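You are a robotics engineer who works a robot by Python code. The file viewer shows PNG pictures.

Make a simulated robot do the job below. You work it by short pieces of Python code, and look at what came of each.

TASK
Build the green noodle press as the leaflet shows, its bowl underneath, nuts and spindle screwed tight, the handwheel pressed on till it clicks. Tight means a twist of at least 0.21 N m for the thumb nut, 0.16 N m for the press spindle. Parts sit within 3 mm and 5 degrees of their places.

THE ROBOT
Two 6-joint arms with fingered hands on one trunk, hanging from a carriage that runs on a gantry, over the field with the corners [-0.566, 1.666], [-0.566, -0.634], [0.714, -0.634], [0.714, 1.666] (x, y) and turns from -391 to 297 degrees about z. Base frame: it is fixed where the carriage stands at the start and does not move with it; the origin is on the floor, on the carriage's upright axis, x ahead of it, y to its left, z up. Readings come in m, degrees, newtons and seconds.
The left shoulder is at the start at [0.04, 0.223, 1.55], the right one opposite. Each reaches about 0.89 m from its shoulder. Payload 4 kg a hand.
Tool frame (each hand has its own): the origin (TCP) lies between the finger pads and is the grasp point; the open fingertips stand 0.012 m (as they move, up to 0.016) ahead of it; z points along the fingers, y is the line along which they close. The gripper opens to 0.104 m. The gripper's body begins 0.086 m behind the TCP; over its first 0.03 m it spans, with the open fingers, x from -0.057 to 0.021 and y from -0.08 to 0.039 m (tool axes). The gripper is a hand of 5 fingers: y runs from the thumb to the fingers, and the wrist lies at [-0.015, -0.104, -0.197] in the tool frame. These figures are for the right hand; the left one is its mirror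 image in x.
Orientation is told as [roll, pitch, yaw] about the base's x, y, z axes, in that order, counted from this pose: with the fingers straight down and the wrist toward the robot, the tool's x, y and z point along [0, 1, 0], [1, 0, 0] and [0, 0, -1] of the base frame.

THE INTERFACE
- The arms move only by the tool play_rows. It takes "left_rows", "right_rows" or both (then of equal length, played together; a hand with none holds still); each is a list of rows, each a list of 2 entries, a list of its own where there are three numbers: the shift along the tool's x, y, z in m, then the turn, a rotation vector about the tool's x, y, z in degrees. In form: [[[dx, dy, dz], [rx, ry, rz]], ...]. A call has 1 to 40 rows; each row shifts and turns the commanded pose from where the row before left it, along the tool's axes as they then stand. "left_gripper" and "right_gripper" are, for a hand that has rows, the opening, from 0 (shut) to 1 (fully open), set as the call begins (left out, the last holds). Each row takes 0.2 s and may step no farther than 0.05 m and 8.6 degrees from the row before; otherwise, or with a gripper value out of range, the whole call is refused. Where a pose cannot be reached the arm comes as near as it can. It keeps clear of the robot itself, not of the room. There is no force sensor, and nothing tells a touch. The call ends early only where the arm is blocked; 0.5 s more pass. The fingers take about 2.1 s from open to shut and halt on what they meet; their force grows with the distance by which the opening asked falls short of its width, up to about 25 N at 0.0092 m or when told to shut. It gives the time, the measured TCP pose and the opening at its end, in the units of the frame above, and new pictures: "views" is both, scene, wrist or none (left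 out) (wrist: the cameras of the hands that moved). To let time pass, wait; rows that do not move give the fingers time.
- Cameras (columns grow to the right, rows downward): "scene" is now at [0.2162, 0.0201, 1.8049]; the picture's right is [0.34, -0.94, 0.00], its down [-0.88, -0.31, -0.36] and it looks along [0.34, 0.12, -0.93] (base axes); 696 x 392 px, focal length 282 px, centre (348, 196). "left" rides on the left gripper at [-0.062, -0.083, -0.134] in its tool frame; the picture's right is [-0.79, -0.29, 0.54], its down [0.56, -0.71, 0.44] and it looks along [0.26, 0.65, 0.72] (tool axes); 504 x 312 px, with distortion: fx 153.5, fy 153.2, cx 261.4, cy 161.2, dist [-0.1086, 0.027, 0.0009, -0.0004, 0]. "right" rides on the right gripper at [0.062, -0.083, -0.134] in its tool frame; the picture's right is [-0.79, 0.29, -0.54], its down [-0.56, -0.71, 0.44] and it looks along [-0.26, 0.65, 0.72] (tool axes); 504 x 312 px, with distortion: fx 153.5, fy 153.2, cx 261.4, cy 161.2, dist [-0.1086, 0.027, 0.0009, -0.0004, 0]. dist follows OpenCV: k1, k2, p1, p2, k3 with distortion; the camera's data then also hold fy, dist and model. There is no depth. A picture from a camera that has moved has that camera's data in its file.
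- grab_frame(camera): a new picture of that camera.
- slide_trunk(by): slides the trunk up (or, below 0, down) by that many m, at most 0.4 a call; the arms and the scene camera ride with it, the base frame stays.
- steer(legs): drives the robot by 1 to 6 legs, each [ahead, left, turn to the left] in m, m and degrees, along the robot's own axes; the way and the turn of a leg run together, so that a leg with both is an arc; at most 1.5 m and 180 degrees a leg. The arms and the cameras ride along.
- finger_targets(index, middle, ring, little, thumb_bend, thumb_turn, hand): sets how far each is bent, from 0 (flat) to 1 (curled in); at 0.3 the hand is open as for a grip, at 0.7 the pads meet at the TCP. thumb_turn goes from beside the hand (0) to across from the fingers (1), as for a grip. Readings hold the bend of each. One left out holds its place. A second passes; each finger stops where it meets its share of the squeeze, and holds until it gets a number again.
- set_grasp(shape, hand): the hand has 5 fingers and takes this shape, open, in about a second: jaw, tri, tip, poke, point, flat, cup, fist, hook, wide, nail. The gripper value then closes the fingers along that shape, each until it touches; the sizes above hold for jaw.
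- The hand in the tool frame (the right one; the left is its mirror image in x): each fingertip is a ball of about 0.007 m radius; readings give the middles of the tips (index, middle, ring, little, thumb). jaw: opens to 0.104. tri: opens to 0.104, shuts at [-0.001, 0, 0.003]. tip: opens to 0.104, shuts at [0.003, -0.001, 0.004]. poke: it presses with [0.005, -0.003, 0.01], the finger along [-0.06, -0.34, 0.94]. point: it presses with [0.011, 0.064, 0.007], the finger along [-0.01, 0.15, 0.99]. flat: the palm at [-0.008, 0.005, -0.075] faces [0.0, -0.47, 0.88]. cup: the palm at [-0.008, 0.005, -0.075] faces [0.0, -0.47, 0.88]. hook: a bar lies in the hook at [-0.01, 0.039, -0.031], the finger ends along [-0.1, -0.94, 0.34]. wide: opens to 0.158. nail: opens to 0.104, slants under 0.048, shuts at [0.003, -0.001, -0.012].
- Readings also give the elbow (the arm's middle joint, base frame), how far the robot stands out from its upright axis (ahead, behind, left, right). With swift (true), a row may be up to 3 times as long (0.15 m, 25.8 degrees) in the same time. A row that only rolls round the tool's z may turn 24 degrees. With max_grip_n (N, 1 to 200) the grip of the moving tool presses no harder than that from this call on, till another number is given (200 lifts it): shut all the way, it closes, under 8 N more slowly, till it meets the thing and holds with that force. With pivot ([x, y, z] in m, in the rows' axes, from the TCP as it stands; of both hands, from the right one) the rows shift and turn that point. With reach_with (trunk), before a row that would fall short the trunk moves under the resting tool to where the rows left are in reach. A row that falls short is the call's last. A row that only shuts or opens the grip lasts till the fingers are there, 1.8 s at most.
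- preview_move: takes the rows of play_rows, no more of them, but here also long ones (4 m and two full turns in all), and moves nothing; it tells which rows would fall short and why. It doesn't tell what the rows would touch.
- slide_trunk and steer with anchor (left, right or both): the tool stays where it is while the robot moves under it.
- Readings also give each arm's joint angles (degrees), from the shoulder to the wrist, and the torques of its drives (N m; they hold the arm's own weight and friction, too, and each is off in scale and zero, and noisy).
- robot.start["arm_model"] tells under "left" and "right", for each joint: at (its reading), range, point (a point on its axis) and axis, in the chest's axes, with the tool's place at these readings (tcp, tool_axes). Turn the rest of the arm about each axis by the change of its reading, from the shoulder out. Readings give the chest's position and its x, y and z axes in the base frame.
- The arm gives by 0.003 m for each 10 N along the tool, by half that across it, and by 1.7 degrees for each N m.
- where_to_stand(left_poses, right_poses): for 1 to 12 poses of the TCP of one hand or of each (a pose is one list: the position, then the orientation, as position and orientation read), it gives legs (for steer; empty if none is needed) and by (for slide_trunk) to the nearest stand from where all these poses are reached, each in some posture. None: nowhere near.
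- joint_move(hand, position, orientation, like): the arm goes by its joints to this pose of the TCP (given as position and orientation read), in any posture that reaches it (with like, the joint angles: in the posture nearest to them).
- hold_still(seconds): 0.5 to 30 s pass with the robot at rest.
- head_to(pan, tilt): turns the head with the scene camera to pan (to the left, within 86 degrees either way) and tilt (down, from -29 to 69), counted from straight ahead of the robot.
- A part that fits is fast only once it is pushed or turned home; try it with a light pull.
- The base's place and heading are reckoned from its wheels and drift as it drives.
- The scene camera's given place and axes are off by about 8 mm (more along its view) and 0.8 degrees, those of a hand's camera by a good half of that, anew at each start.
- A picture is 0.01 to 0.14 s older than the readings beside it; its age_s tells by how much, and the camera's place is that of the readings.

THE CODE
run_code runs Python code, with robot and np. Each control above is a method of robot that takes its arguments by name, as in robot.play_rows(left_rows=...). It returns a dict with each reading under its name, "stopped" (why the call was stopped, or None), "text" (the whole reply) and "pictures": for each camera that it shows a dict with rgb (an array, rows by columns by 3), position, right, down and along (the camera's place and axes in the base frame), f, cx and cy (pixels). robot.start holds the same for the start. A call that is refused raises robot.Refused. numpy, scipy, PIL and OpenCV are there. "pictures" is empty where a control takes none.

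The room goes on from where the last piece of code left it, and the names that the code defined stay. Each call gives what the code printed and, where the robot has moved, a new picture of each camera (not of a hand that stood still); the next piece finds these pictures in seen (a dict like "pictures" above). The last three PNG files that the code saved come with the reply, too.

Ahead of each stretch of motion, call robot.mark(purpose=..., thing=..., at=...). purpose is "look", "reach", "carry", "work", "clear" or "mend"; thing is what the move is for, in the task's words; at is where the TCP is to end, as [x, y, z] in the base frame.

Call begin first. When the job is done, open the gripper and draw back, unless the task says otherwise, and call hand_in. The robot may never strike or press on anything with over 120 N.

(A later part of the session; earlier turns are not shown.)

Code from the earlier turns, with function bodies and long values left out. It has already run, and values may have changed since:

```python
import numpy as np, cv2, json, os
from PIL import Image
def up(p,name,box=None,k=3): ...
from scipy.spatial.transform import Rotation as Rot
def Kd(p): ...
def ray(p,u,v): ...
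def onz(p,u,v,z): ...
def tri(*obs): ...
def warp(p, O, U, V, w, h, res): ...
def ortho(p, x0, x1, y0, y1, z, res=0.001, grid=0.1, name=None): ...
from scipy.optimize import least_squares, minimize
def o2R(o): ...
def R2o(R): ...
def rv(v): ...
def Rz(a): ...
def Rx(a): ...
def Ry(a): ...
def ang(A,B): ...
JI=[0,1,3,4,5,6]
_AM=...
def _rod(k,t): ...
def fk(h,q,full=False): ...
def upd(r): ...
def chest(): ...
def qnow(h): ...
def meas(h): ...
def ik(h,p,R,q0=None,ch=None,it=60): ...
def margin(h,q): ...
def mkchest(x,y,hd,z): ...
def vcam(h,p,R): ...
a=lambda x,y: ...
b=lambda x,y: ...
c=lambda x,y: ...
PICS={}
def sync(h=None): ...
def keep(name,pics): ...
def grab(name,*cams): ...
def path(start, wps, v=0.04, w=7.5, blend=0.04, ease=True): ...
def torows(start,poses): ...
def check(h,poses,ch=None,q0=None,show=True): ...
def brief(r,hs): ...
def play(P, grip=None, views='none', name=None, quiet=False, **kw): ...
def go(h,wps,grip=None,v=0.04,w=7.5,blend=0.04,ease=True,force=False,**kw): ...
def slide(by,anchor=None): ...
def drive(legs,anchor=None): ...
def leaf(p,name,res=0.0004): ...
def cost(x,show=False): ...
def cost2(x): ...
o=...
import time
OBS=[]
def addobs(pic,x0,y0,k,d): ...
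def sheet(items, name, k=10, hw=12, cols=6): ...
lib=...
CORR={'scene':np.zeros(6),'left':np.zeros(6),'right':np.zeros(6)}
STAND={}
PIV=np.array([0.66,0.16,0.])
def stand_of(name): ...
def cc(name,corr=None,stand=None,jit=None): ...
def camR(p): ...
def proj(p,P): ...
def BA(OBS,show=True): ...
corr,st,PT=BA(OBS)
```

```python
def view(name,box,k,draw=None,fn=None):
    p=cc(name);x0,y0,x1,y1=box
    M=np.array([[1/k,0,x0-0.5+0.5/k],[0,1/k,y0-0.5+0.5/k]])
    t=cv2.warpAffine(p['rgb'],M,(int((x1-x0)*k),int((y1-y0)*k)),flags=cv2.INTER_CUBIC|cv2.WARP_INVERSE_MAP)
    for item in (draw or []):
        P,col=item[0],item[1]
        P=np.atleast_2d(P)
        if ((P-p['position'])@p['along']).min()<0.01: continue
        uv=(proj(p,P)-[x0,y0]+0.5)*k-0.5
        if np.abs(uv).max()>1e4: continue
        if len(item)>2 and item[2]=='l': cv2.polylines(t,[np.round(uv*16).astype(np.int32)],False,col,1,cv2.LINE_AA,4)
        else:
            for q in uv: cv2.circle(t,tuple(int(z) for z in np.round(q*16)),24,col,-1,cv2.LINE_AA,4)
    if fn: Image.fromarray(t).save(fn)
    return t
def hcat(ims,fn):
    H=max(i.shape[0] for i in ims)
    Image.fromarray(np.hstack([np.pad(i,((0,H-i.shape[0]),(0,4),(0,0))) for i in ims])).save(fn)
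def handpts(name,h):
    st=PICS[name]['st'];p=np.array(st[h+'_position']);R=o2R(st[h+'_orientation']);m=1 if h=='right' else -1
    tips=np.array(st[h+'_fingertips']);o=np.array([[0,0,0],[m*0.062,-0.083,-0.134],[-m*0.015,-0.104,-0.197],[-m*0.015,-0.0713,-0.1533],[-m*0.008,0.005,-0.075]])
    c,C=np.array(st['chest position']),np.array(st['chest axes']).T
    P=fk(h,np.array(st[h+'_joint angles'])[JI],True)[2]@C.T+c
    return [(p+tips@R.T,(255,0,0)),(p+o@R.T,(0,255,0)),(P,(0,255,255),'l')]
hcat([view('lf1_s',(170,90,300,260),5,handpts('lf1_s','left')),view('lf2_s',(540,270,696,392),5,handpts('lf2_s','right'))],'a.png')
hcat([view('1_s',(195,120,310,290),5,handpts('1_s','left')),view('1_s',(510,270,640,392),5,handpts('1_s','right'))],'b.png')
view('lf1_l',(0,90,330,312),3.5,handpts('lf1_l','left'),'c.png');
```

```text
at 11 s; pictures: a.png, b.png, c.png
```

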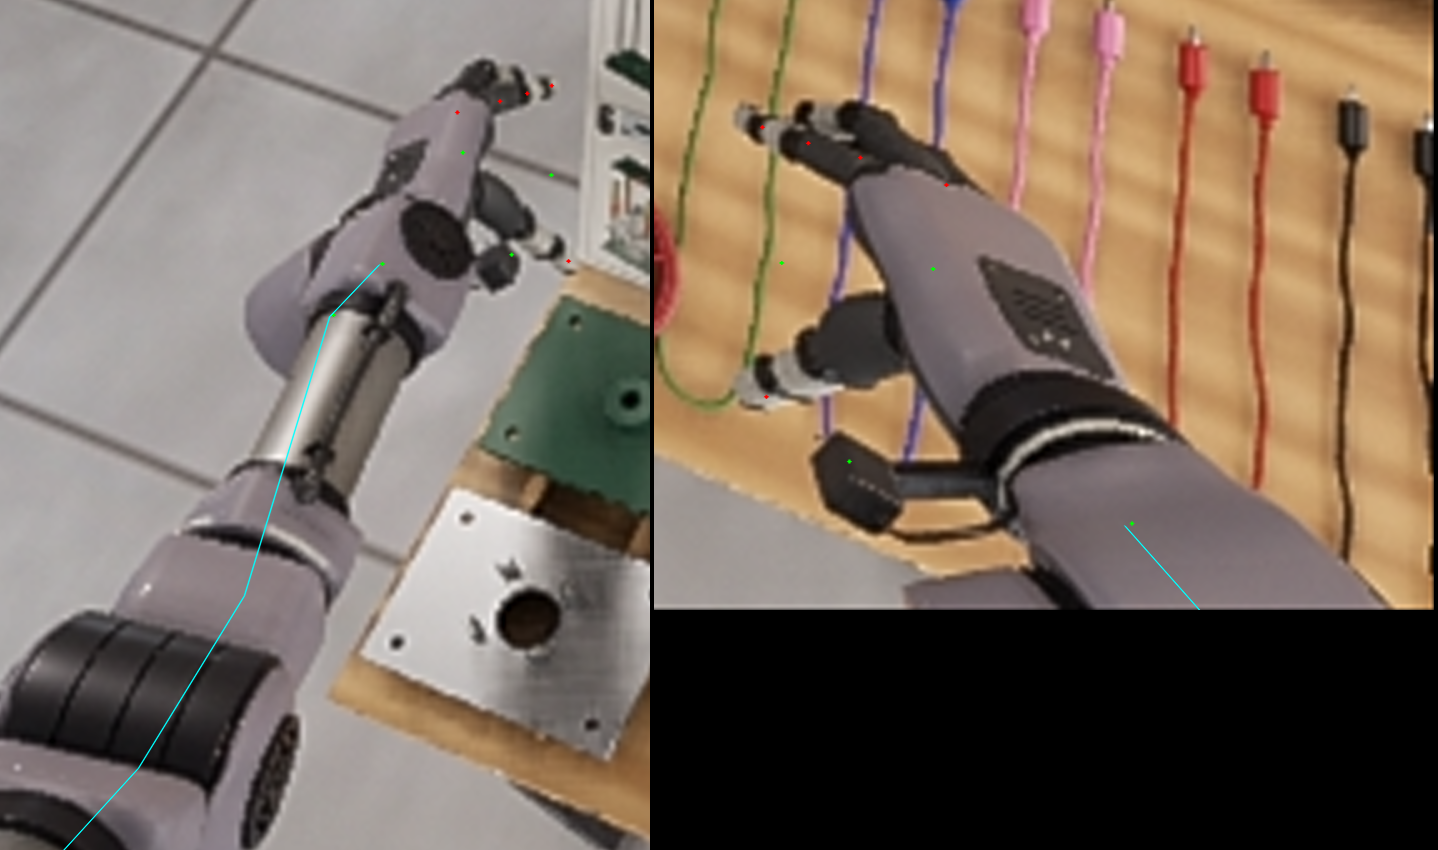

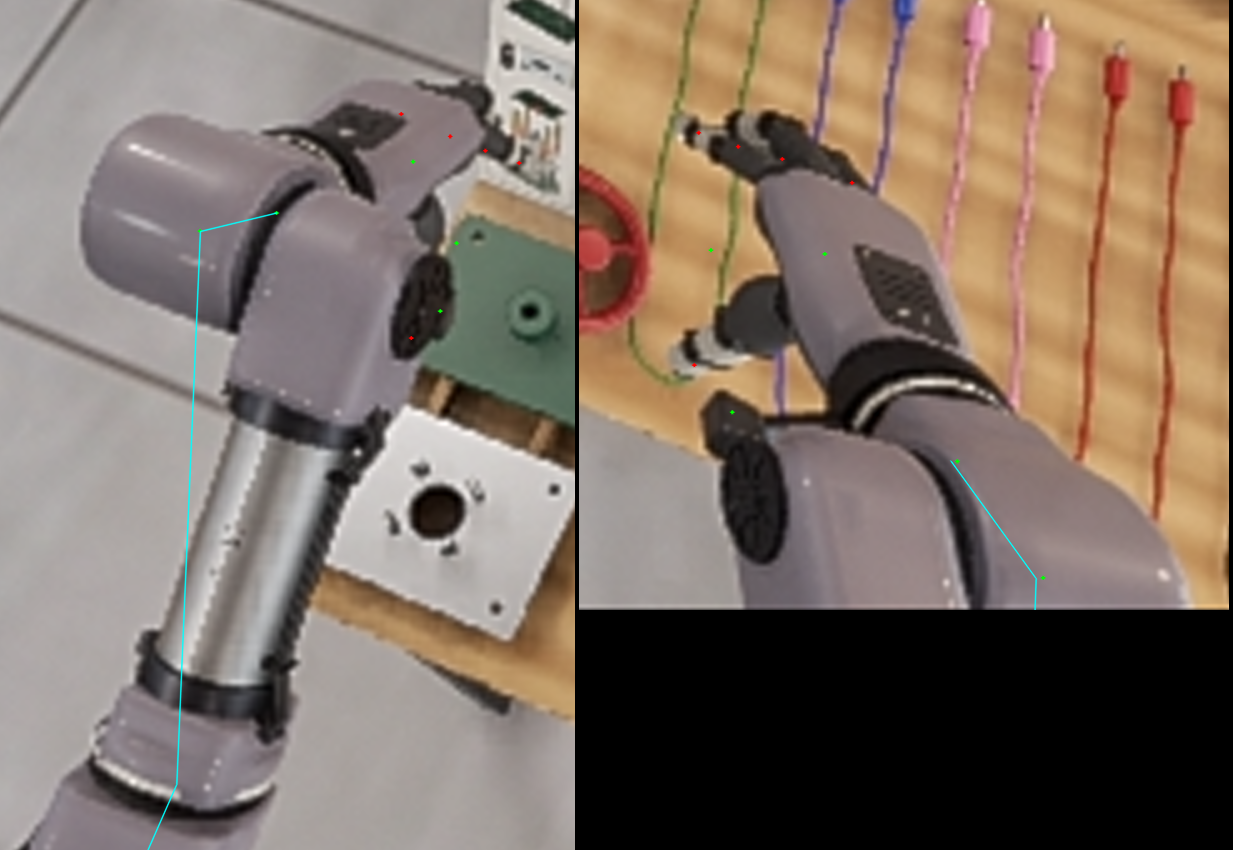

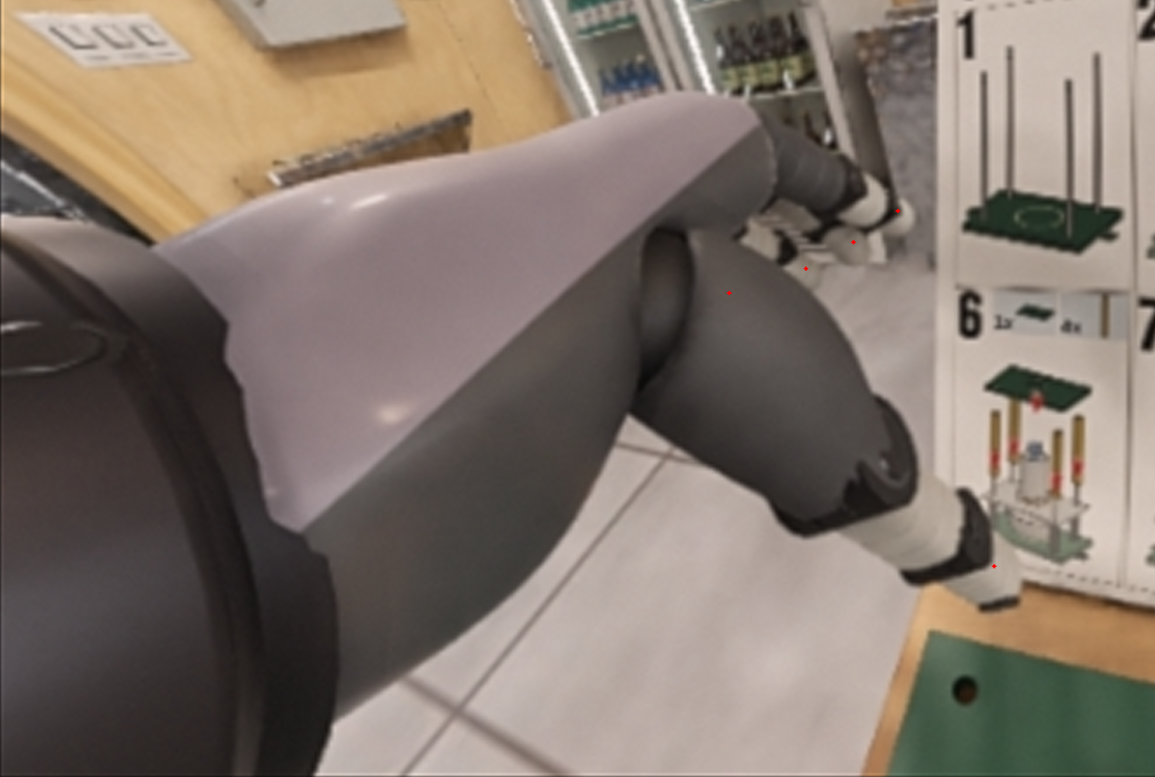

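```python
lib=r'''
def _rodb(k,t):
    K=np.array([[0,-k[2],k[1]],[k[2],0,-k[0]],[-k[1],k[0],0]]); return np.eye(3)+np.sin(t)[:,None,None]*K+(1-np.cos(t))[:,None,None]*(K@K)
def fkb(h,q):
    m=_AM[h];n=len(q);R=np.tile(np.eye(3),(n,1,1));t=np.zeros((n,3));P=[];A=[]
    for i in range(6):
        P.append(R@m['pt'][i]+t);A.append(R@m['ax'][i])
        Ri=_rodb(m['ax'][i],np.radians(q[:,i]-m['at'][i]));ti=m['pt'][i]-Ri@m['pt'][i]
        t=np.einsum('nij,nj->ni',R,ti)+t;R=R@Ri
    return R@m['tcp']+t,R@m['R'],np.stack(P,1),np.stack(A,1)
def ikb(h,p,R,S,q,it=25):
    # S: n x 4 (x,y,heading,chest z)
    m=_AM[h];C=_rodb([0,0,1.],np.radians(S[:,2]));c=S[:,[0,1,3]]
    pl=np.einsum('nji,nj->ni',C,np.array(p)-c);Rl=C.transpose(0,2,1)@R;q=q.copy()
    for _ in range(it):
        x,X,P,A=fkb(h,q)
        e=np.concatenate([pl-x,0.3*Rot.from_matrix(Rl@X.transpose(0,2,1)).as_rotvec()],1)
        if np.abs(e).max()<1e-5: break
        J=np.concatenate([np.cross(A,x[:,None]-P),0.3*A],2).transpose(0,2,1)
        dq=np.degrees(np.einsum('nji,nj->ni',J,np.linalg.solve(J@J.transpose(0,2,1)+2e-4*np.eye(6),e[...,None])[...,0]))
        dq*=np.minimum(1,25/np.maximum(1e-9,np.abs(dq).max(1)))[:,None]
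        q=np.clip(q+dq,m['rng'][:,0],m['rng'][:,1])
    return q,np.linalg.norm(e,axis=1),np.einsum('nij,nkj->nki',C,P)+c[:,None],np.einsum('nij,nkj->nki',C,A)
def seg(a,b,r,n,lab,r2=None): return [(np.array(a)*(1-t)+np.array(b)*t,r if r2 is None else r*(1-t)+r2*t,lab) for t in np.linspace(0,1,n)]
def handsph(h,w=0.04,shape='jaw'):
    S=[];f=w/0.104
    for x in(-0.044,-0.026,-0.008,0.008): S+=seg([x,-0.03,-0.105],[x,0.024,-0.066],0.015,5,'palm')
    S+=seg([-0.016,-0.04,-0.112],[-0.015,-0.104,-0.197],0.037,5,'wrist')
    tips=np.array([[0.006,0.007,0.004],[-0.01,0.007,0.004],[-0.026,0.008,0],[-0.045,0.009,-0.012]])*(1-f)+f*np.array([[0.011,0.058,0.003],[-0.01,0.059,0.004],[-0.031,0.059,0],[-0.055,0.055,-0.018]])
    tips[:,2]+=0.004*np.sin(np.pi*min(f,1))
    if f>1: tips[:,2]-=0.017*(f-1)/0.52
    for i,x in enumerate((0.011,-0.01,-0.03,-0.049)):
        tp=tips[i];pip=np.array([(x+tp[0])/2,max(0.03+0.03*f,tp[1]-0.006*f),-0.03+min(0,tp[2])*0.6])
        if (shape in('tri',) and i>=2) or (shape in('tip','nail') and i>=1): tp=np.array([x,0,-0.04]);pip=np.array([x,0.022,-0.023])
        S+=seg([x,0.028,-0.06],pip,0.011,3,'f%d'%i,0.009)+seg(pip,tp,0.009,4,'t%d'%i,0.007)
    tt=np.array([0,-0.008-w/2,0.003+(0 if f<=1 else -0.017*(f-1)/0.52)]);tm=np.array([0,-0.03-0.22*w,-0.035])
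    S+=seg([0,-0.025,-0.075],tm,0.019,3,'thb',0.013)+seg(tm,tt,0.011,4,'t4',0.007)
    S+=[(np.array([0.065,-0.091,-0.142]),0.022,'cam')]+seg([0.05,-0.085,-0.145],[0.02,-0.075,-0.15],0.012,3,'cam')
    P=np.array([s_[0] for s_ in S]);P[:,0]*=1 if h=='right' else -1
    return P,np.array([s_[1] for s_ in S]),[s_[2] for s_ in S]
def armsph(P,A):
    # P,A: n x 6 x 3
    F=P[:,3]+A[:,3]*np.einsum('ni,ni->n',P[:,4]-P[:,3],A[:,3])[:,None];d=(F-P[:,4])/0.0626
    pts=[P[:,4]+d*t for t in(-0.012,0.015,0.045,0.07)]+[F+(P[:,3]-F)*t for t in(0.2,0.4,0.6,0.8)]+[P[:,3],(P[:,3]+P[:,2])/2,P[:,2]]+[P[:,2]+(P[:,1]-P[:,2])*t for t in(0.25,0.5)]
    return np.stack(pts,1),np.array([0.041]*4+[0.038,0.036,0.036,0.04,0.045,0.055,0.065,0.05,0.05]),['wr']*4+['fore']*5+['elb']*2+['up']*2
OB={}
def sdf(o,P):
    if o[0]=='c':
        _,x,y,r,z0,z1=o;a=np.hypot(P[...,0]-x,P[...,1]-y)-r;b=np.abs(P[...,2]-(z0+z1)/2)-(z1-z0)/2
        return np.minimum(np.maximum(a,b),0)+np.hypot(np.maximum(a,0),np.maximum(b,0))
    if o[0]=='b':
        c,hs=np.array(o[1]),np.array(o[2]);Q=P-c
        if len(o)>3: Q=Q@o[3]
        q=np.abs(Q)-hs;return np.linalg.norm(np.maximum(q,0),axis=-1)+np.minimum(q.max(-1),0)
def clear(P,r,lab,skip=(),top=3):
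    out=[]
    for n,o in OB.items():
        if n in skip: continue
        d=sdf(o,P)-r;i=int(np.argmin(d));out.append((round(float(d[i]),4),n,lab[i]))
    return sorted(out)[:top]
def hclear(h,p,R,w=0.04,shape='jaw',skip=(),top=3):
    P,r,lab=handsph(h,w,shape);return clear(np.array(p)+P@R.T,r,lab,skip,top)
def TR(h,yaw,th=0,lean=0):
    return o2R([0,0,yaw])@Rx(lean)@Ry(th if h=='right' else -th)
'''
open('lib4.py','w').write(lib); exec(lib)
ZT=0.74;ZB=0.7517;ZR=1.016;CX,CY=0.6613,0.1654
ROD={k:np.array([CX+sx*0.0743,CY+sy*0.0498]) for k,sx,sy in(('FL',1,1),('BL',1,-1),('FR',-1,1),('BR',-1,-1))}
Sx=cc('lf2_s');a=lambda x,y:(Sx,230+(x+.5)/4.5-.5,130+(y+.5)/4.5-.5)
S0c=cc('0_s');a0=lambda x,y:(S0c,290+(x+.5)/5-.5,60+(y+.5)/5-.5);a1=lambda x,y:(S0c,240+(x+.5)/5-.5,190+(y+.5)/5-.5)
L1c=cc('1_l');b=lambda x,y:(L1c,220+(x+.5)/4.5-.5,40+(y+.5)/4.5-.5)
R1c=cc('1_r');c=lambda x,y:(R1c,(x+.5)/4.5-.5,(y+.5)/4.5-.5)
R0c=cc('0_r');c0=lambda x,y:(R0c,(x+.5)/5-.5,(y+.5)/5-.5)
print('bowl rim',tri(a(513,247),a0(547,443),b(583,608)))
print('die',tri(a(797,344),a0(488,719),b(888,414),c(581,298),c0(570,233)))
print('oring',tri(a(494,469),a0(344,464),b(838,815)))
print('barrel',tri(a(1020,498),a0(318,851),c(717,421)))
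print('plunger',tri(a(1338,461),a1(607,511),c(1123,521)))
print('wheel',tri(a(1356,861),a1(250,539),c(1030,999)))
print('spindle',tri(a0(511,540),b(742,492),c0(697,32)),tri(a0(497,581),b(737,556),c0(708,181)))
```

```text
bowl rim (array([0.8582, 0.0339, 0.7865]), [0.0016, 0.0007, 0.002])
die (array([0.6265, 0.0097, 0.7484]), [0.0013, 0.0017, 0.0009, 0.0015, 0.0007])
oring (array([0.8082, 0.1918, 0.7434]), [0.0015, 0.0008, 0.0011])
barrel (array([0.4586, 0.0931, 0.8341]), [0.0013, 0.0003, 0.0011])
plunger (array([ 0.275 , -0.0008,  0.8629]), [0.003, 0.0046, 0.0018])
wheel (array([0.1753, 0.2239, 0.7762]), [0.0011, 0.0007, 0.0011])
spindle (array([0.749 , 0.0354, 0.8197]), [0.0033, 0.0025, 0.0024]) (array([0.7502, 0.0373, 0.7372]), [0.0018, 0.001, 0.0014])
at 11 s; pictures: none, as the robot has not moved
```

```python
def top(name,x,y,z,hw,px=300,circ=(),tick=0.01,lab=True):
    res=2*hw/px;im=np.ascontiguousarray(warp(cc(name),[x+hw,y-hw,z],[-1,0,0],[0,1,0],2*hw+1e-9,2*hw+1e-9,res))
    c_=px//2
    for i in range(-int(hw/tick),int(hw/tick)+1):
        u=int(round(c_+i*tick/res));cv2.line(im,(u,c_-2),(u,c_+2),(0,255,255),1);cv2.line(im,(c_-2,u),(c_+2,u),(0,255,255),1)
    for r_ in circ: cv2.circle(im,(c_*16,c_*16),int(r_/res*16),(255,0,255),1,cv2.LINE_AA,4)
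    if lab: cv2.putText(im,name,(2,12),0,0.4,(0,255,255),1)
    return im
def grid(ims,cols,fn):
    ims=list(ims);H=max(i.shape[0] for i in ims);Wd=max(i.shape[1] for i in ims)
    ims=[np.pad(i,((0,H+2-i.shape[0]),(0,Wd+2-i.shape[1]),(0,0))) for i in ims]
    while len(ims)%cols: ims.append(ims[0]*0)
    Image.fromarray(np.vstack([np.hstack(ims[i:i+cols]) for i in range(0,len(ims),cols)])).save(fn)
grid([top('1_l',.8582,.0339,.7865,.07),top('1_l',.6265,.0097,.748,.04),top('1_l',.8082,.1918,.742,.04),top('1_r',.4586,.0931,.834,.04),top('1_l',1.0398,.2147,.7669,.06),
top('1_r',*PT['B2'],.02,tick=.005),top('0_r',*PT['Y1'],.02,tick=.005),top('1_r',*PT['N2'],.02,tick=.005),top('1_r',*PT['N3'],.02,tick=.005),top('lf2_l',*PT['gC'],.03,tick=.005),
top('lf1_l',*PT['gBL'],.02,tick=.005),top('1_r',.1753,.2239,.765,.07),top('1_r',.275,0,.863,.03),top('1_r',.275,0,.75,.04),top('1_l',CX,CY,ZB,.06)],5,'a.png')
```

```text
at 11 s; pictures: a.png
```

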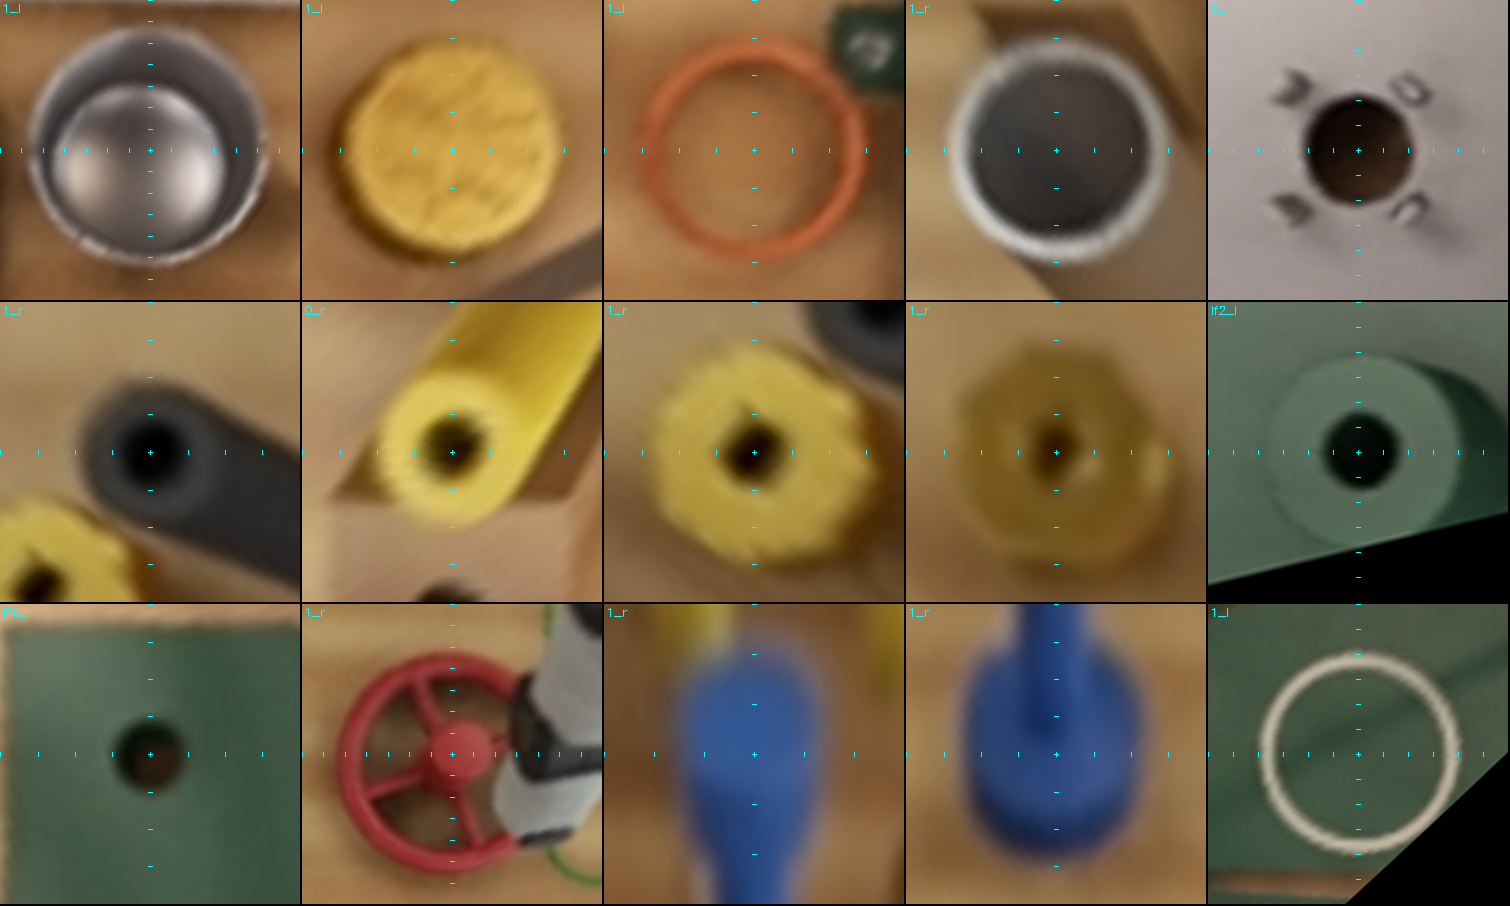

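```python
OB.clear()
OB['table']=('b',[0.1,0.025,0.70],[1.045,0.29,0.04])
OB['base']=('b',[CX,CY,0.746],[0.1045,0.0728,0.006])
for k,v in ROD.items(): OB['rod'+k]=('c',v[0],v[1],0.004,ZB,ZR)
for k in('B1','B2','B3','B4'): OB[k]=('c',*PT[k][:2],0.0095,ZT,0.8145)
for k in('N1','N2','N3','N4'): OB[k]=('c',*PT[k][:2],0.015,ZT,0.758)
for k in('Y1','Y2','Y3','Y4'): OB[k]=('c',*PT[k][:2],0.010,ZT,0.9042)
OB['bowl']=('c',.8582,.0339,.056,ZT,.787);OB['die']=('c',.6265,.0097,.029,ZT,.748);OB['oring']=('c',.8082,.1918,.03,ZT,.745)
OB['barrel']=('c',.4586,.0931,.029,ZT,.834);OB['plunger']=('c',.275,0,.024,ZT,.863);OB['wheel']=('c',.1753,.2239,.052,ZT,.776)
OB['spindle']=('c',.7495,.036,.018,ZT,.822);OB['block']=('b',[.4921,-.0135,.765],[.027,.027,.025])
OB['steel']=('b',[1.0398,.2147,.765],[.095,.068,.012]);OB['green']=('b',[1.0403,.0445,.765],[.095,.068,.012])
OB['rack']=('b',[.323,-.14,.743],[.128,.066,.004]);OB['pins']=('b',[.323,-.10,.755],[.095,.003,.018])
Vv=PT['lTR']-PT['lBR'];Vv[0]=0;Lh=np.linalg.norm(Vv);Vv/=Lh
OB['leaf']=('b',(PT['lBR']+PT['lTR'])/2+[0.209,0,0],[0.21,Lh/2,0.004],np.array([[1,0,0],Vv,np.cross([1,0,0],Vv)]).T)
OB['leaf2']=('b',[0.94,-0.2,0.80],[0.21,0.05,0.06])
OB['bells']=('b',[-0.02,-0.19,0.78],[0.18,0.048,0.04])
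ZG=0.05
for th in(35,45,55):
  for h,k,z in(('left','BL',ZB),('left','FL',ZB),('right','BR',ZB),('right','FR',ZB),('right','BL',ZB),('right','FL',ZB),('left','B1',ZT),('left','B2',ZT),('right','B3',ZT),('right','B4',ZT)):
    xy=ROD[k] if k in ROD else PT[k][:2];o_=[]
    for yaw in range(-180,180,15):
        d=hclear(h,[*xy,z+ZG+(0.005 if k in ROD else 0)],TR(h,yaw,th),0.04,'jaw',skip=('rod'+k,k,'table','base')+(('B1','B2') if k in ROD else ()))[0][0]
        if d>0.008:o_.append('%d:%d'%(yaw,d*1000))
    print(th,h,k,' '.join(o_))
  P_,r_,l_=handsph('right',0.02);Q=P_@TR('right',0,th).T;print(' lowest',(Q[:,2]-r_).min(),'rod clear',min((np.hypot(q[0],q[1])-rr-0.004,l) for q,rr,l in zip(Q,r_,l_) if q[2]>0.025))
```

```text
35 left BL 75:12 90:24 105:15 120:11 135:11 150:16 165:18
35 left FL -150:9 -135:17 -120:32 -105:36 -90:35 -75:35 -60:35 -45:37 -30:39 -15:42 0:38 15:27 30:15
35 right BR -75:9 -60:13 -45:20 -30:26 -15:39 0:43 15:48 30:57 45:63 60:55 75:50 90:40 105:12
35 right FR -180:38 -165:44 -150:39 -135:39 -120:43 -105:52 -90:45 -75:41 -60:32 -45:17 -30:9 150:15 165:27
35 right BL 30:14 45:18 60:12 75:10 90:13 105:21 120:29 135:17 150:9
35 right FL -180:36 -165:29 -150:29 -135:33 -120:41 -105:50 -90:40 -75:12 105:28 120:52 135:53 150:48 165:44
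35 left B1 -75:9 -60:15 -45:19 -30:27 -15:27 0:24 15:24 30:24 45:27 60:24 75:21 90:10
35 left B2 -105:21 -90:10 0:9 15:15 30:17 45:22 60:26 75:30 90:34 105:32 120:20 135:12 150:11 165:13
35 right B3 -180:28 -165:33 -150:27 -135:23 -120:21 -105:12 -15:9 0:18 15:26 30:44 45:57 60:61 75:67 90:64 105:30 120:9 135:17 150:24 165:24
35 right B4 
 lowest -0.025000296871271838 rod clear (np.float64(0.019360209684767603), 'palm')
45 left BL -90:12 90:25 105:15 120:8 150:10
45 left FL -150:8 -135:17 -120:32 -105:29 -90:27 -75:27 -60:27 -45:29 -30:35 -15:38 0:42 15:28 30:16
45 right BR -30:14 -15:32 0:40 15:46 30:55 45:63 60:52 75:46 90:29
45 right FR -180:49 -165:38 -150:32 -135:33 -120:41 -105:52 -90:46 -75:41 -60:32 -45:17 -30:8 150:16 165:28
45 right BL 45:10 90:13 105:22 120:29 135:17 150:8
45 right FL -180:30 -165:25 -150:25 -135:31 -120:40 -105:46 -90:29 90:29 105:47 120:55 135:52 150:46 165:40
45 left B1 -75:9 -60:14 -45:21 -30:29 -15:27 0:25 15:24 30:25 45:27 60:13
45 left B2 15:12 30:16 45:20 60:25 75:31 90:36 105:33 120:20 135:9
45 right B3 -180:16 -165:19 -150:21 -135:18 -120:18 -105:10 -15:10 0:18 15:39 30:54 45:57 60:61 75:67 90:45 105:15 150:21 165:15
45 right B4 15:8
 lowest -0.03248518181064297 rod clear (np.float64(0.02573424713206098), 'f0')
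55 left BL -75:14 90:21 105:16
55 left FL -135:18 -120:31 -105:24 -90:21 -75:20 -60:20 -45:22 -30:28 -15:35 0:39 15:40 30:12
55 right BR -15:27 0:34 15:41 30:49 45:57 60:48 75:29 90:21
55 right FR -180:43 -165:31 -150:25 -135:27 -120:33 -105:42 -90:48 -75:41 -60:32 -45:18 150:12 165:40
55 right BL 90:12 105:24 120:29 135:18
55 right FL -180:24 -165:18 -150:20 -135:28 -120:37 -105:43 -90:21 75:27 90:35 105:44 120:54 135:49 150:44 165:35
55 left B1 -75:8 -60:15 -45:24 -30:29 -15:27 0:25 15:24 30:25 45:26
55 left B2 15:8 30:15 45:18 60:23 75:29 90:35 105:25 120:15
55 right B3 -135:10 -120:12 -105:9 0:29 15:53 30:54 45:57 60:61 75:50 90:11 150:19 165:9
55 right B4 15:9
 lowest -0.03919571239682195 rod clear (np.float64(0.030562369413147415), 'f0')
at 11 s; pictures: none, as the robot has not moved
```

```python
hcat([view('0_s',(370,300,440,392),8),view('lf2_s',(520,165,620,235),8)],'a.png')
hcat([view('1_r',(230,70,330,170),7),view('1_s',(500,175,600,245),7)],'b.png')
```

```text
at 11 s; pictures: a.png, b.png
```

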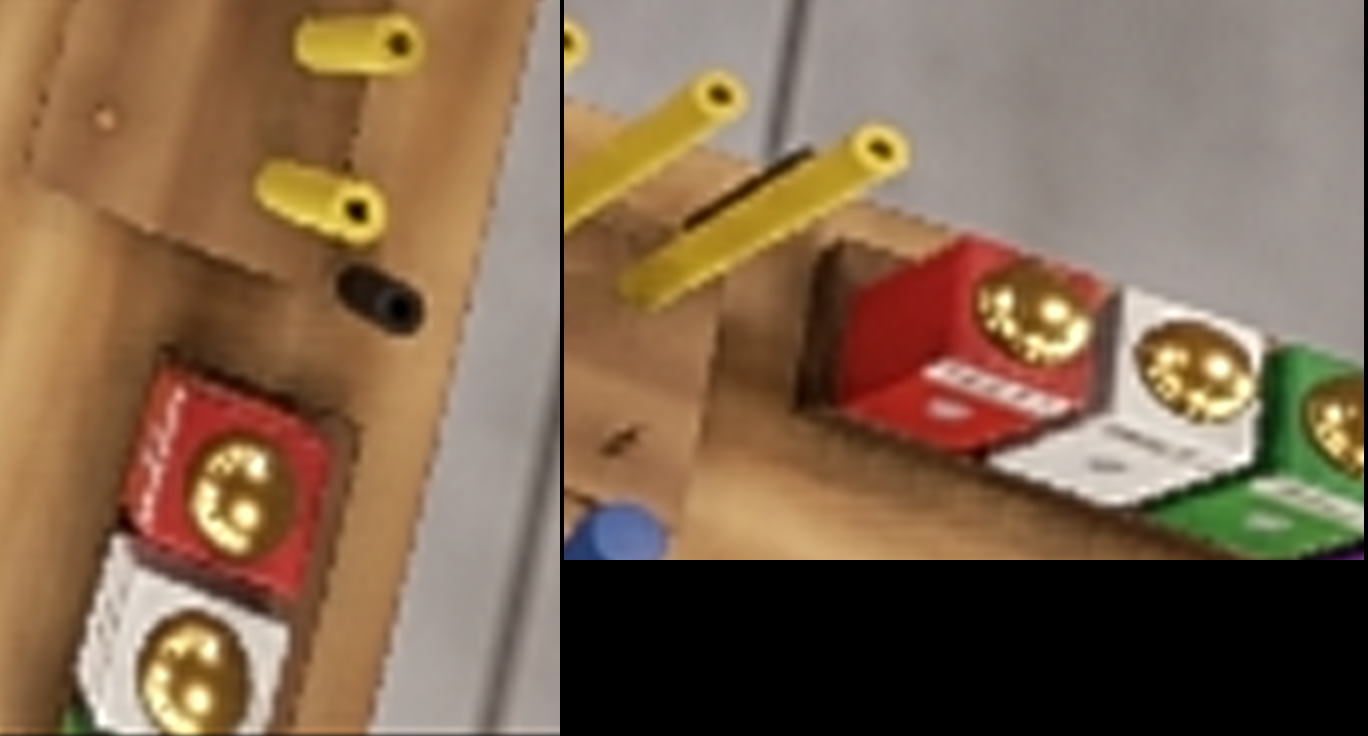

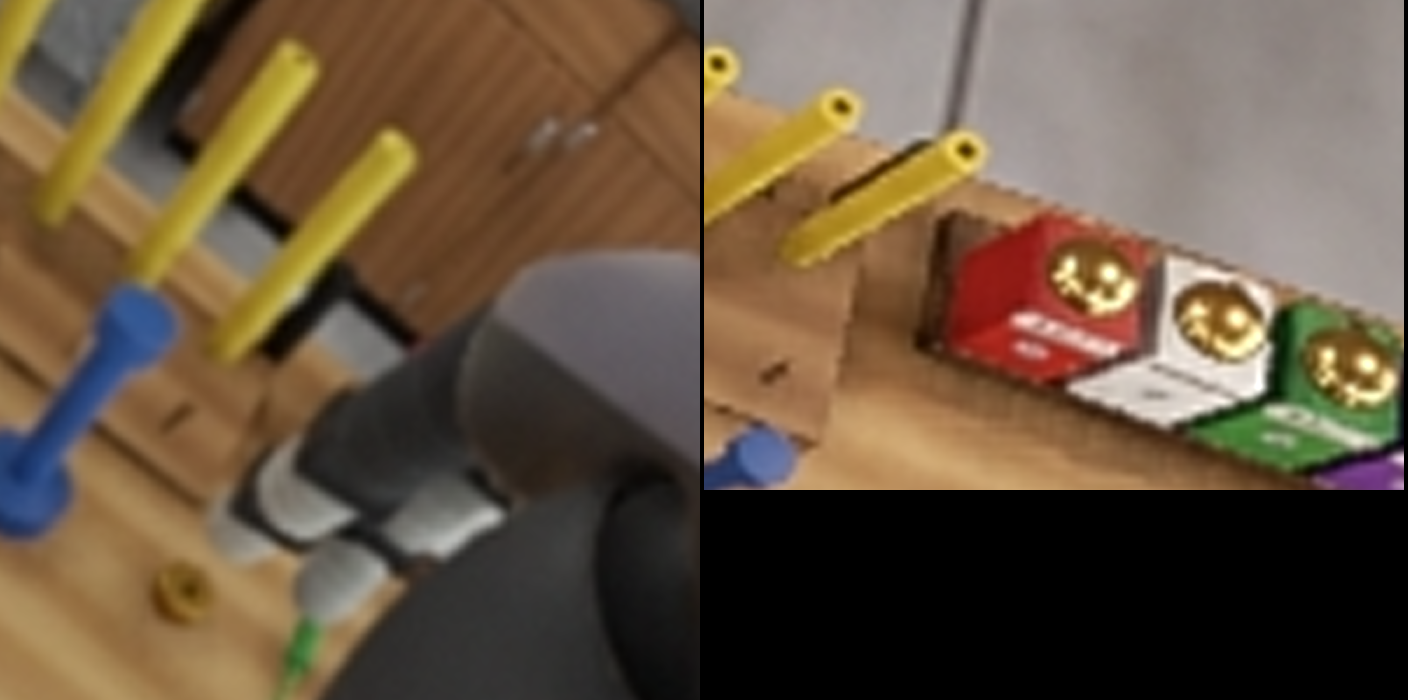

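```python
def px(name,box,k,x,y,xo=0,yo=0): return (cc(name),box[0]+(x-xo+.5)/k-.5,box[1]+(y-yo+.5)/k-.5)
A_=lambda x,y:px('0_s',(370,300),8,x,y);B_=lambda x,y:px('lf2_s',(520,165),8,x,y,564)
print('lid',tri(A_(240,495),B_(1035,315)))
print('corner back',tri(A_(330,432),B_(968,236)))
print('corner front',tri(A_(195,385),B_(940,345)))
print('tray',onz(*A_(360,420),0.75),onz(*B_(838,240),0.75),onz(*A_(165,350),0.75))
print('B4',onz(*A_(398,308),0.8145),tri(A_(398,308),px('1_r',(230,70),7,332,275)))
print('table back',onz(*A_(465,345),0.74),onz(*A_(375,720),0.74))
OB.pop('bells');OB['tins']=('b',[-0.025,-0.18,0.795],[0.178,0.033,0.055]);OB['tray']=('b',[-0.02,-0.18,0.746],[0.18,0.045,0.007])
for shape in('jaw','tri'):
 for th in(25,30,35,45):
  for h in('right','left'):
    o_=[]
    for yaw in range(-180,180,10):
        d=hclear(h,[*PT['B4'][:2],ZT+0.057],TR(h,yaw,th),0.036,shape,skip=('B4','table'))[0]
        if d[0]>0.004:o_.append('%d:%d%s'%(yaw,d[0]*1000,d[1]))
    print(shape,th,h,' '.join(o_))
```

```text
lid (array([ 0.1241, -0.1731,  0.8305]), [0.0008, 0.0008])
corner back (array([ 0.1551, -0.1979,  0.8325]), [0.0005, 0.0005])
corner front (array([ 0.1537, -0.1484,  0.825 ]), [0.0016, 0.0016])
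tray [ 0.1577 -0.2275  0.75  ] [ 0.1566 -0.2294  0.75  ] [ 0.1552 -0.1446  0.75  ]
B4 [ 0.2047 -0.2162  0.8145] (array([ 0.2073, -0.2189,  0.8049]), [0.0028, 0.0028])
table back [ 0.1989 -0.264   0.74  ] [ 0.0565 -0.2628  0.74  ]
jaw 25 right -10:6tins 0:13tins 10:14Y4 20:11Y4 30:8Y4 40:4Y4
jaw 25 left -180:8tins -170:13tins -160:18Y4 -150:15Y4 -140:11Y4 160:6tins 170:5tins
jaw 30 right -10:8tins 0:15tins 10:14Y4 20:11Y4 30:9Y4 40:5Y4
jaw 30 left -180:9tins -170:15tins -160:18Y4 -150:14Y4 -140:11Y4 -130:7Y4 160:5tins 170:5tins
jaw 35 right -10:10tins 0:17tins 10:14Y4 20:11Y4 30:9Y4 40:6Y4
jaw 35 left -180:11tins -170:16tins -160:18Y4 -150:14Y4 -140:11Y4 -130:8Y4 160:4tins 170:6tins
jaw 45 right -20:5tins -10:13tins 0:18Y4 10:14Y4 20:11Y4 30:9Y4 40:7Y4 50:4Y4
jaw 45 left -180:14tins -170:18tins -160:18Y4 -150:14Y4 -140:11Y4 -130:8Y4 170:8tins
tri 25 right -10:6tins 0:13tins 10:14Y4 20:11Y4 30:8Y4 40:4Y4
tri 25 left -180:8tins -170:13tins -160:18Y4 -150:15Y4 -140:11Y4 160:6tins 170:5tins
tri 30 right -10:8tins 0:15tins 10:14Y4 20:11Y4 30:9Y4 40:5Y4
tri 30 left -180:9tins -170:15tins -160:18Y4 -150:14Y4 -140:11Y4 -130:7Y4 160:5tins 170:5tins
tri 35 right -10:10tins 0:17tins 10:14Y4 20:11Y4 30:9Y4 40:6Y4
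tri 35 left -180:11tins -170:16tins -160:18Y4 -150:14Y4 -140:11Y4 -130:8Y4 160:4tins 170:6tins
tri 45 right -20:5tins -10:13tins 0:18Y4 10:14Y4 20:11Y4 30:9Y4 40:7Y4 50:4Y4
tri 45 left -180:14tins -170:18tins -160:18Y4 -150:14Y4 -140:11Y4 -130:8Y4 170:8tins
at 11 s; pictures: none, as the robot has not moved
```

```python
lib=r'''
def feas(h,poses,S,skip=(),q0=None,ret=False):
    # score per stand (deg of margin, -1 if not feasible); poses followed in sequence
    n=len(S);sc=np.full(n,99.);Q=np.zeros((len(poses),n,6))
    C=_rodb([0,0,1.],np.radians(S[:,2]));sh=S[:,[0,1,3]]+C@np.array([0.04,0.223*(1 if h=='left' else -1),0])
    for p,R in poses:
        w=np.array(p)+R@np.array([-0.015 if h=='right' else 0.015,-0.104,-0.197]);d=np.linalg.norm(w-sh,axis=1);sc[(d>0.69)|(d<0.2)]=-1
    q=np.tile(np.array([10,20,70,0,-45,0.]) if q0 is None else q0,(n,1));g=_AM[h]['rng']
    for k,(p,R) in enumerate(poses):
        i=np.where(sc>0)[0]
        if len(i)==0: break
        qq,e,P,A=ikb(h,p,R,S[i],q[i],it=30 if k==0 else 15)
        m=np.minimum(qq-g[:,0],g[:,1]-qq);m[:,2]=np.minimum(m[:,2],qq[:,2]-22)
        s_=np.minimum(m.min(1),-qq[:,4]-8)
        if k>0: s_=np.minimum(s_,100-np.abs(qq-q[i]).max(1))
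        X,r,_=armsph(P,A);cl=np.min([(sdf(o,X)-r).min(1) for nme,o in OB.items() if nme not in skip],axis=0)
        s_=np.minimum(s_,(cl-0.005)*1500);s_[e>1e-3]=-1
        sc[i]=np.minimum(sc[i],s_);q[i]=qq;Q[k,i]=qq
    return (sc,Q) if ret else sc
def mkgrid(xs,ys,hs,zs): return np.array(np.meshgrid(xs,ys,hs,zs,indexing='ij')).reshape(4,-1).T.astype(float)
def bestof(h,alts,S,skip=()):
    sc=np.array([feas(h,ps,S,skip) for ps in alts.values()]);k=list(alts);return sc.max(0),[k[i] for i in sc.argmax(0)]
'''
open('lib5.py','w').write(lib); exec(lib)
t0=time.time()
xs,ys,hs,zs=np.arange(0.1,0.71,0.1),np.arange(0.1,0.81,0.1),np.arange(-150,-9,15),[1.25,1.35,1.45,1.55]
SG=mkgrid(xs,ys,hs,zs)
TH=40
def colm(h,xy,yaw,zs_,th=TH): return [([*xy,z],TR(h,yaw,th)) for z in zs_]
TK={}
for h,k,yaws in(('left','BL',(90,-90)),('left','FL',(-120,-90,-60,-30,0,15)),('right','BR',(-30,0,30,60,90)),('right','FR',(-150,-120,-90,-60)),('right','FL',(-135,-105,-90)),('right','BL',(45,))):
    TK[h[0]+k]=bestof(h,{y:colm(h,ROD[k],y,(0.81,0.9,1.0,1.09)) for y in yaws},SG)
for h,k,yaws in(('left','B1',(-45,-15,15,45)),('left','B2',(30,60,90,120)),('right','B3',(-150,-120,0,30,60)),('right','B4',(0,15)),('left','B4',(-165,-150)),('left','B3',(-150,-120,-90,-60,120,150,180)),('right','B1',(-150,-120,-90)),('right','B2',(-150,-120,-90,-60,-30))):
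    yaws=[y for y in yaws if hclear(h,[*PT[k][:2],ZT+0.055],TR(h,y,TH),0.036,skip=(k,'table'))[0][0]>0.01]
    if yaws: TK[h[0]+k]=bestof(h,{y:colm(h,PT[k][:2],y,(0.795,0.93)) for y in yaws},SG)
print(time.time()-t0)
def combo(keys,n=4,samez=True):
    sc=np.array([TK[k][0] for k in keys])
    if not samez: sc=np.repeat(sc.reshape(len(keys),-1,len(zs)).max(2),len(zs),1)
    t=sc.min(0);print(keys,'n ok',(t>5).sum())
    for i in np.argsort(-t)[:n]:
        if t[i]>0: print('   ',SG[i],round(t[i],1),[TK[k][1][i] for k in keys])
for k in TK: combo([k],2)
```

```text
26.530019760131836
['lBL'] n ok 130
    [   0.4     0.8  -105.      1.25] 39.0 [-90]
    [   0.5     0.8  -105.      1.25] 37.2 [-90]
['lFL'] n ok 357
    [  0.1    0.6  -75.     1.25] 43.1 [-60]
    [  0.1    0.1  -30.     1.35] 38.3 [-30]
['rBR'] n ok 191
    [  0.4    0.8  -30.     1.25] 41.2 [-30]
    [  0.3    0.7  -30.     1.35] 39.0 [-30]
['rFR'] n ok 137
    [  0.1    0.8  -15.     1.25] 33.9 [-60]
    [  0.7    0.8  -75.     1.35] 30.2 [-60]
['rFL'] n ok 55
    [  0.2    0.8  -15.     1.25] 27.4 [-90]
    [  0.3    0.8  -15.     1.35] 27.0 [-105]
['rBL'] n ok 14
    [  0.6    0.5  -15.     1.45] 21.3 [45]
    [  0.5    0.5  -15.     1.25] 16.4 [45]
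['lB1'] n ok 258
    [  0.1    0.2  -30.     1.45] 39.1 [-45]
    [  0.1    0.1  -30.     1.45] 35.4 [-45]
['lB2'] n ok 71
    [   0.2     0.5  -150.      1.55] 19.9 [120]
    [   0.1     0.4  -135.      1.55] 18.2 [120]
['rB3'] n ok 287
    [  0.2    0.4  -15.     1.25] 43.8 [0]
    [  0.2    0.3  -15.     1.35] 42.7 [0]
['rB4'] n ok 84
    [  0.1    0.2  -30.     1.45] 42.0 [0]
    [  0.1    0.3  -30.     1.35] 38.6 [0]
['lB4'] n ok 150
    [   0.5     0.3  -150.      1.35] 43.1 [-150]
    [   0.4     0.3  -150.      1.35] 43.0 [-165]
['lB3'] n ok 279
    [  0.1    0.1  -75.     1.45] 36.4 [-90]
    [  0.1    0.1  -60.     1.45] 35.4 [-60]
['rB1'] n ok 43
    [  0.7    0.8  -60.     1.35] 24.4 [-150]
    [  0.6    0.8  -45.     1.35] 23.4 [-150]
['rB2'] n ok 470
    [  0.7    0.8  -75.     1.25] 45.8 [-60]
    [  0.3    0.8  -45.     1.35] 44.8 [-30]
at 11 s; pictures: none, as the robot has not moved
```

```python
for ks in (['lB1','lBL','lFL'],['lB1','lB2','lBL','lFL'],['lB1','lBL','rB2','rFR'],['lB1','lBL','lFL','rBR','rFR'],['lBL','rBR'],['lBL','rFR'],['lFL','rBR'],['lFL','rFR'],['rB4','lB3'],['lB4','lB3'],['lB4','rB3'],['lB4','rB2'],['lB4','lBL'],['lB3','lBL'],['lB3','lFL'],['rB3','rBR','rFR'],['rB3','rBR'],['rB4','rBR'],['rB4','rB3','rBR'],['rB2','rB3','rBR','rFR'],['lB1','lFL','rB2','rFR'],['lB1','lFL','rB2','rBR'],['rB1','rB2','rFR','rFL']):
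    combo(ks,3,False)
for th in(35,40,45,50):
    print(th,[(y,hclear('left',[*ROD['BL'],ZB+0.06],TR('left',y,th),0.036,skip=('rodBL','base','table'),top=2)) for y in(-100,-90,-80,-70)])
```

```text
['lB1', 'lBL', 'lFL'] n ok 104
    [  0.3    0.7  -90.     1.55] 16.9 [-15, 90, -120]
    [  0.3    0.7  -90.     1.45] 16.9 [-15, 90, -60]
    [  0.3    0.7  -90.     1.35] 16.9 [-45, 90, -90]
['lB1', 'lB2', 'lBL', 'lFL'] n ok 4
    [  0.1    0.1  -30.     1.25] 5.0 [-45, 30, 90, -30]
    [  0.1    0.1  -30.     1.35] 5.0 [45, 30, 90, -30]
    [  0.1    0.1  -30.     1.45] 5.0 [-45, 30, 90, 0]
['lB1', 'lBL', 'rB2', 'rFR'] n ok 0
['lB1', 'lBL', 'lFL', 'rBR', 'rFR'] n ok 0
['lBL', 'rBR'] n ok 32
    [  0.5    0.4  -60.     1.55] 10.9 [90, -30]
    [  0.5    0.4  -60.     1.45] 10.9 [-90, -30]
    [  0.5    0.4  -60.     1.35] 10.9 [90, -30]
['lBL', 'rFR'] n ok 24
    [  0.6    0.8  -90.     1.25] 10.9 [-90, -60]
    [  0.6    0.8  -90.     1.35] 10.9 [90, -60]
    [  0.6    0.8  -90.     1.45] 10.9 [90, -150]
['lFL', 'rBR'] n ok 112
    [  0.2    0.6  -45.     1.55] 16.5 [-120, -30]
    [  0.2    0.6  -45.     1.45] 16.5 [-120, -30]
    [  0.2    0.6  -45.     1.35] 16.5 [-30, -30]
['lFL', 'rFR'] n ok 56
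    [  0.5    0.8  -75.     1.25] 15.3 [-90, -60]
    [  0.5    0.8  -75.     1.35] 15.3 [-90, -60]
    [  0.5    0.8  -75.     1.45] 15.3 [-120, -90]
['rB4', 'lB3'] n ok 52
    [  0.1    0.1  -45.     1.55] 25.6 [0, -150]
    [  0.1    0.1  -45.     1.45] 25.6 [0, -60]
    [  0.1    0.1  -45.     1.35] 25.6 [0, -60]
['lB4', 'lB3'] n ok 216
    [   0.6     0.3  -150.      1.55] 32.6 [-165, -120]
    [   0.6     0.3  -150.      1.45] 32.6 [-165, 180]
    [   0.6     0.3  -150.      1.35] 32.6 [-150, 150]
['lB4', 'rB3'] n ok 0
['lB4', 'rB2'] n ok 84
    [   0.6     0.2  -150.      1.25] 25.6 [-165, -150]
    [   0.6     0.2  -150.      1.35] 25.6 [-165, -90]
    [   0.6     0.2  -150.      1.45] 25.6 [-150, -90]
['lB4', 'lBL'] n ok 0
['lB3', 'lBL'] n ok 56
    [  0.1    0.4  -75.     1.25] 21.9 [-60, -90]
    [  0.1    0.4  -75.     1.35] 21.9 [-60, 90]
    [  0.1    0.4  -75.     1.45] 21.9 [-150, 90]
['lB3', 'lFL'] n ok 72
    [  0.1    0.3  -60.     1.55] 23.5 [-150, -120]
    [  0.1    0.3  -60.     1.45] 23.5 [-150, -120]
    [  0.1    0.3  -60.     1.35] 23.5 [-60, -120]
['rB3', 'rBR', 'rFR'] n ok 100
    [  0.4    0.7  -45.     1.55] 17.7 [-150, -30, -150]
    [  0.4    0.7  -45.     1.45] 17.7 [-150, -30, -60]
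    [  0.4    0.7  -45.     1.35] 17.7 [-150, -30, -60]
['rB3', 'rBR'] n ok 348
    [  0.6    0.6  -60.     1.55] 29.5 [-150, -30]
    [  0.6    0.6  -60.     1.45] 29.5 [-150, -30]
    [  0.6    0.6  -60.     1.35] 29.5 [-120, -30]
['rB4', 'rBR'] n ok 8
    [  0.2    0.4  -30.     1.55] 11.3 [0, -30]
    [  0.2    0.4  -30.     1.45] 11.3 [0, 0]
    [  0.2    0.4  -30.     1.35] 11.3 [0, 0]
['rB4', 'rB3', 'rBR'] n ok 8
    [  0.2    0.4  -30.     1.55] 11.3 [0, -150, -30]
    [  0.2    0.4  -30.     1.45] 11.3 [0, -120, 0]
    [  0.2    0.4  -30.     1.35] 11.3 [0, -150, 0]
['rB2', 'rB3', 'rBR', 'rFR'] n ok 96
    [  0.4    0.7  -45.     1.55] 17.7 [-60, -150, -30, -150]
    [  0.4    0.7  -45.     1.45] 17.7 [-30, -150, -30, -60]
    [  0.4    0.7  -45.     1.35] 17.7 [-30, -150, -30, -60]
['lB1', 'lFL', 'rB2', 'rFR'] n ok 0
['lB1', 'lFL', 'rB2', 'rBR'] n ok 24
    [  0.4    0.3  -30.     1.25] 9.3 [-45, -120, -150, -30]
    [  0.4    0.3  -30.     1.35] 9.3 [-45, -120, -150, -30]
    [  0.4    0.3  -30.     1.45] 9.3 [-45, -60, -150, -30]
['rB1', 'rB2', 'rFR', 'rFL'] n ok 60
    [  0.4    0.8  -30.     1.55] 16.5 [-150, -150, -150, -135]
    [  0.4    0.8  -30.     1.45] 16.5 [-150, -30, -120, -105]
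    [  0.4    0.8  -30.     1.35] 16.5 [-150, -120, -120, -90]
35 [(-100, [(0.0106, 'spindle', 'f1'), (0.02, 'rodFL', 'cam')]), (-90, [(0.0035, 'rodFL', 'cam'), (0.0154, 'spindle', 'f1')]), (-80, [(-0.013, 'rodFL', 'cam'), (0.0209, 'spindle', 't0')]), (-70, [(-0.0196, 'rodFL', 'cam'), (0.0226, 'spindle', 't0')])]
40 [(-100, [(0.0097, 'spindle', 'f1'), (0.0206, 'bowl', 'f3')]), (-90, [(0.0152, 'spindle', 'f1'), (0.0164, 'rodFL', 'cam')]), (-80, [(-0.0008, 'rodFL', 'cam'), (0.0206, 'bowl', 'f3')]), (-70, [(-0.0181, 'rodFL', 'cam'), (0.0231, 'spindle', 't0')])]
45 [(-100, [(0.009, 'spindle', 'f1'), (0.0174, 'bowl', 'f3')]), (-90, [(0.0151, 'spindle', 'f1'), (0.0157, 'bowl', 'f3')]), (-80, [(0.0118, 'rodFL', 'cam'), (0.0173, 'bowl', 'f3')]), (-70, [(-0.0055, 'rodFL', 'cam'), (0.0222, 'bowl', 'f3')])]
50 [(-100, [(0.0087, 'spindle', 'f1'), (0.0137, 'bowl', 'f3')]), (-90, [(0.0134, 'bowl', 'f3'), (0.0152, 'spindle', 'f1')]), (-80, [(0.0151, 'bowl', 'f3'), (0.0211, 'spindle', 't0')]), (-70, [(0.007, 'rodFL', 'cam'), (0.0202, 'bowl', 'f3')])]
at 11 s; pictures: none, as the robot has not moved
```

```python
def search(tasks,SGrid,n=5,zfree=False,skip=()):
    res={k:bestof(h,alts,SGrid,skip) for k,(h,alts) in tasks.items()}
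    sc=np.array([v[0] for v in res.values()]);zz=np.unique(SGrid[:,3]);nz=len(zz)
    if zfree:
        s3=sc.reshape(len(res),-1,nz);t=s3.max(2).min(0);am=s3.argmax(2)
        for i in np.argsort(-t)[:n]:
            if t[i]>0: print(SGrid[i*nz,:3],round(t[i],1),[(k,v[1][i*nz+am[j,i]],float(zz[am[j,i]]),int(s3[j,i].max())) for j,(k,v) in enumerate(res.items())])
    else:
        t=sc.min(0)
        for i in np.argsort(-t)[:n]:
            if t[i]>0: print(SGrid[i],round(t[i],1),[(k,v[1][i],int(v[0][i])) for k,v in res.items()])
    print({k:int(v[0].max()) for k,v in res.items()})
    return res
def cols(h,xy,yaws,zs_,th=TH): return (h,{y:colm(h,xy,y,zs_,th) for y in yaws})
ZI=(0.81,0.95,1.09)
print('B');_=search({'B4':cols('right',PT['B4'][:2],(0,5),(0.795,0.98))},mkgrid([0.1,0.15,0.2,0.25,0.3],[0.25,0.3,0.35,0.4],[-30,-40,-50,-60],[1.3,1.35,1.4,1.44]),8)
print('C');_=search({'B3':cols('right',PT['B3'][:2],(-150,-130,0,15),(0.795,0.98)),'BR':cols('right',ROD['BR'],(-30,-15,0),ZI),'FR':cols('right',ROD['FR'],(-75,-60,-50),ZI)},mkgrid(np.arange(0.2,0.61,0.05),np.arange(0.45,0.81,0.05),[-15,-25,-35,-45,-55],[1.25,1.3,1.35,1.4,1.44]),8)
```

```text
B
[  0.1    0.25 -30.     1.4 ] 37.4 [('B4', 0, 37)]
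[  0.1    0.3  -30.     1.35] 36.2 [('B4', 0, 36)]
[  0.1    0.25 -30.     1.35] 34.4 [('B4', 5, 34)]
[  0.2    0.25 -40.     1.4 ] 33.9 [('B4', 0, 33)]
[  0.15   0.25 -40.     1.35] 33.3 [('B4', 0, 33)]
[  0.15   0.25 -40.     1.4 ] 33.2 [('B4', 0, 33)]
[  0.15   0.25 -30.     1.44] 33.1 [('B4', 0, 33)]
[  0.1    0.25 -40.     1.4 ] 32.9 [('B4', 0, 32)]
{'B4': 37}
C
[  0.2    0.65 -25.     1.25] 11.1 [('B3', -130, 11), ('BR', -30, 30), ('FR', -50, 11)]
[  0.3    0.7  -35.     1.25] 10.3 [('B3', -130, 13), ('BR', -30, 27), ('FR', -50, 10)]
[  0.25   0.7  -25.     1.25] 9.3 [('B3', -130, 14), ('BR', -30, 37), ('FR', -50, 9)]
[  0.45   0.7  -55.     1.25] 8.6 [('B3', -130, 10), ('BR', -30, 12), ('FR', -50, 8)]
[  0.35   0.65 -45.     1.3 ] 7.3 [('B3', -130, 12), ('BR', -30, 20), ('FR', -50, 7)]
[  0.2    0.7  -15.     1.25] 7.1 [('B3', -130, 9), ('BR', -15, 44), ('FR', -75, 7)]
[  0.25   0.65 -25.     1.3 ] 6.9 [('B3', -130, 7), ('BR', -15, 37), ('FR', -75, 6)]
[  0.25   0.65 -35.     1.25] 6.4 [('B3', -130, 16), ('BR', -30, 20), ('FR', -60, 6)]
{'B3': 36, 'BR': 44, 'FR': 35}
at 11 s; pictures: none, as the robot has not moved
```

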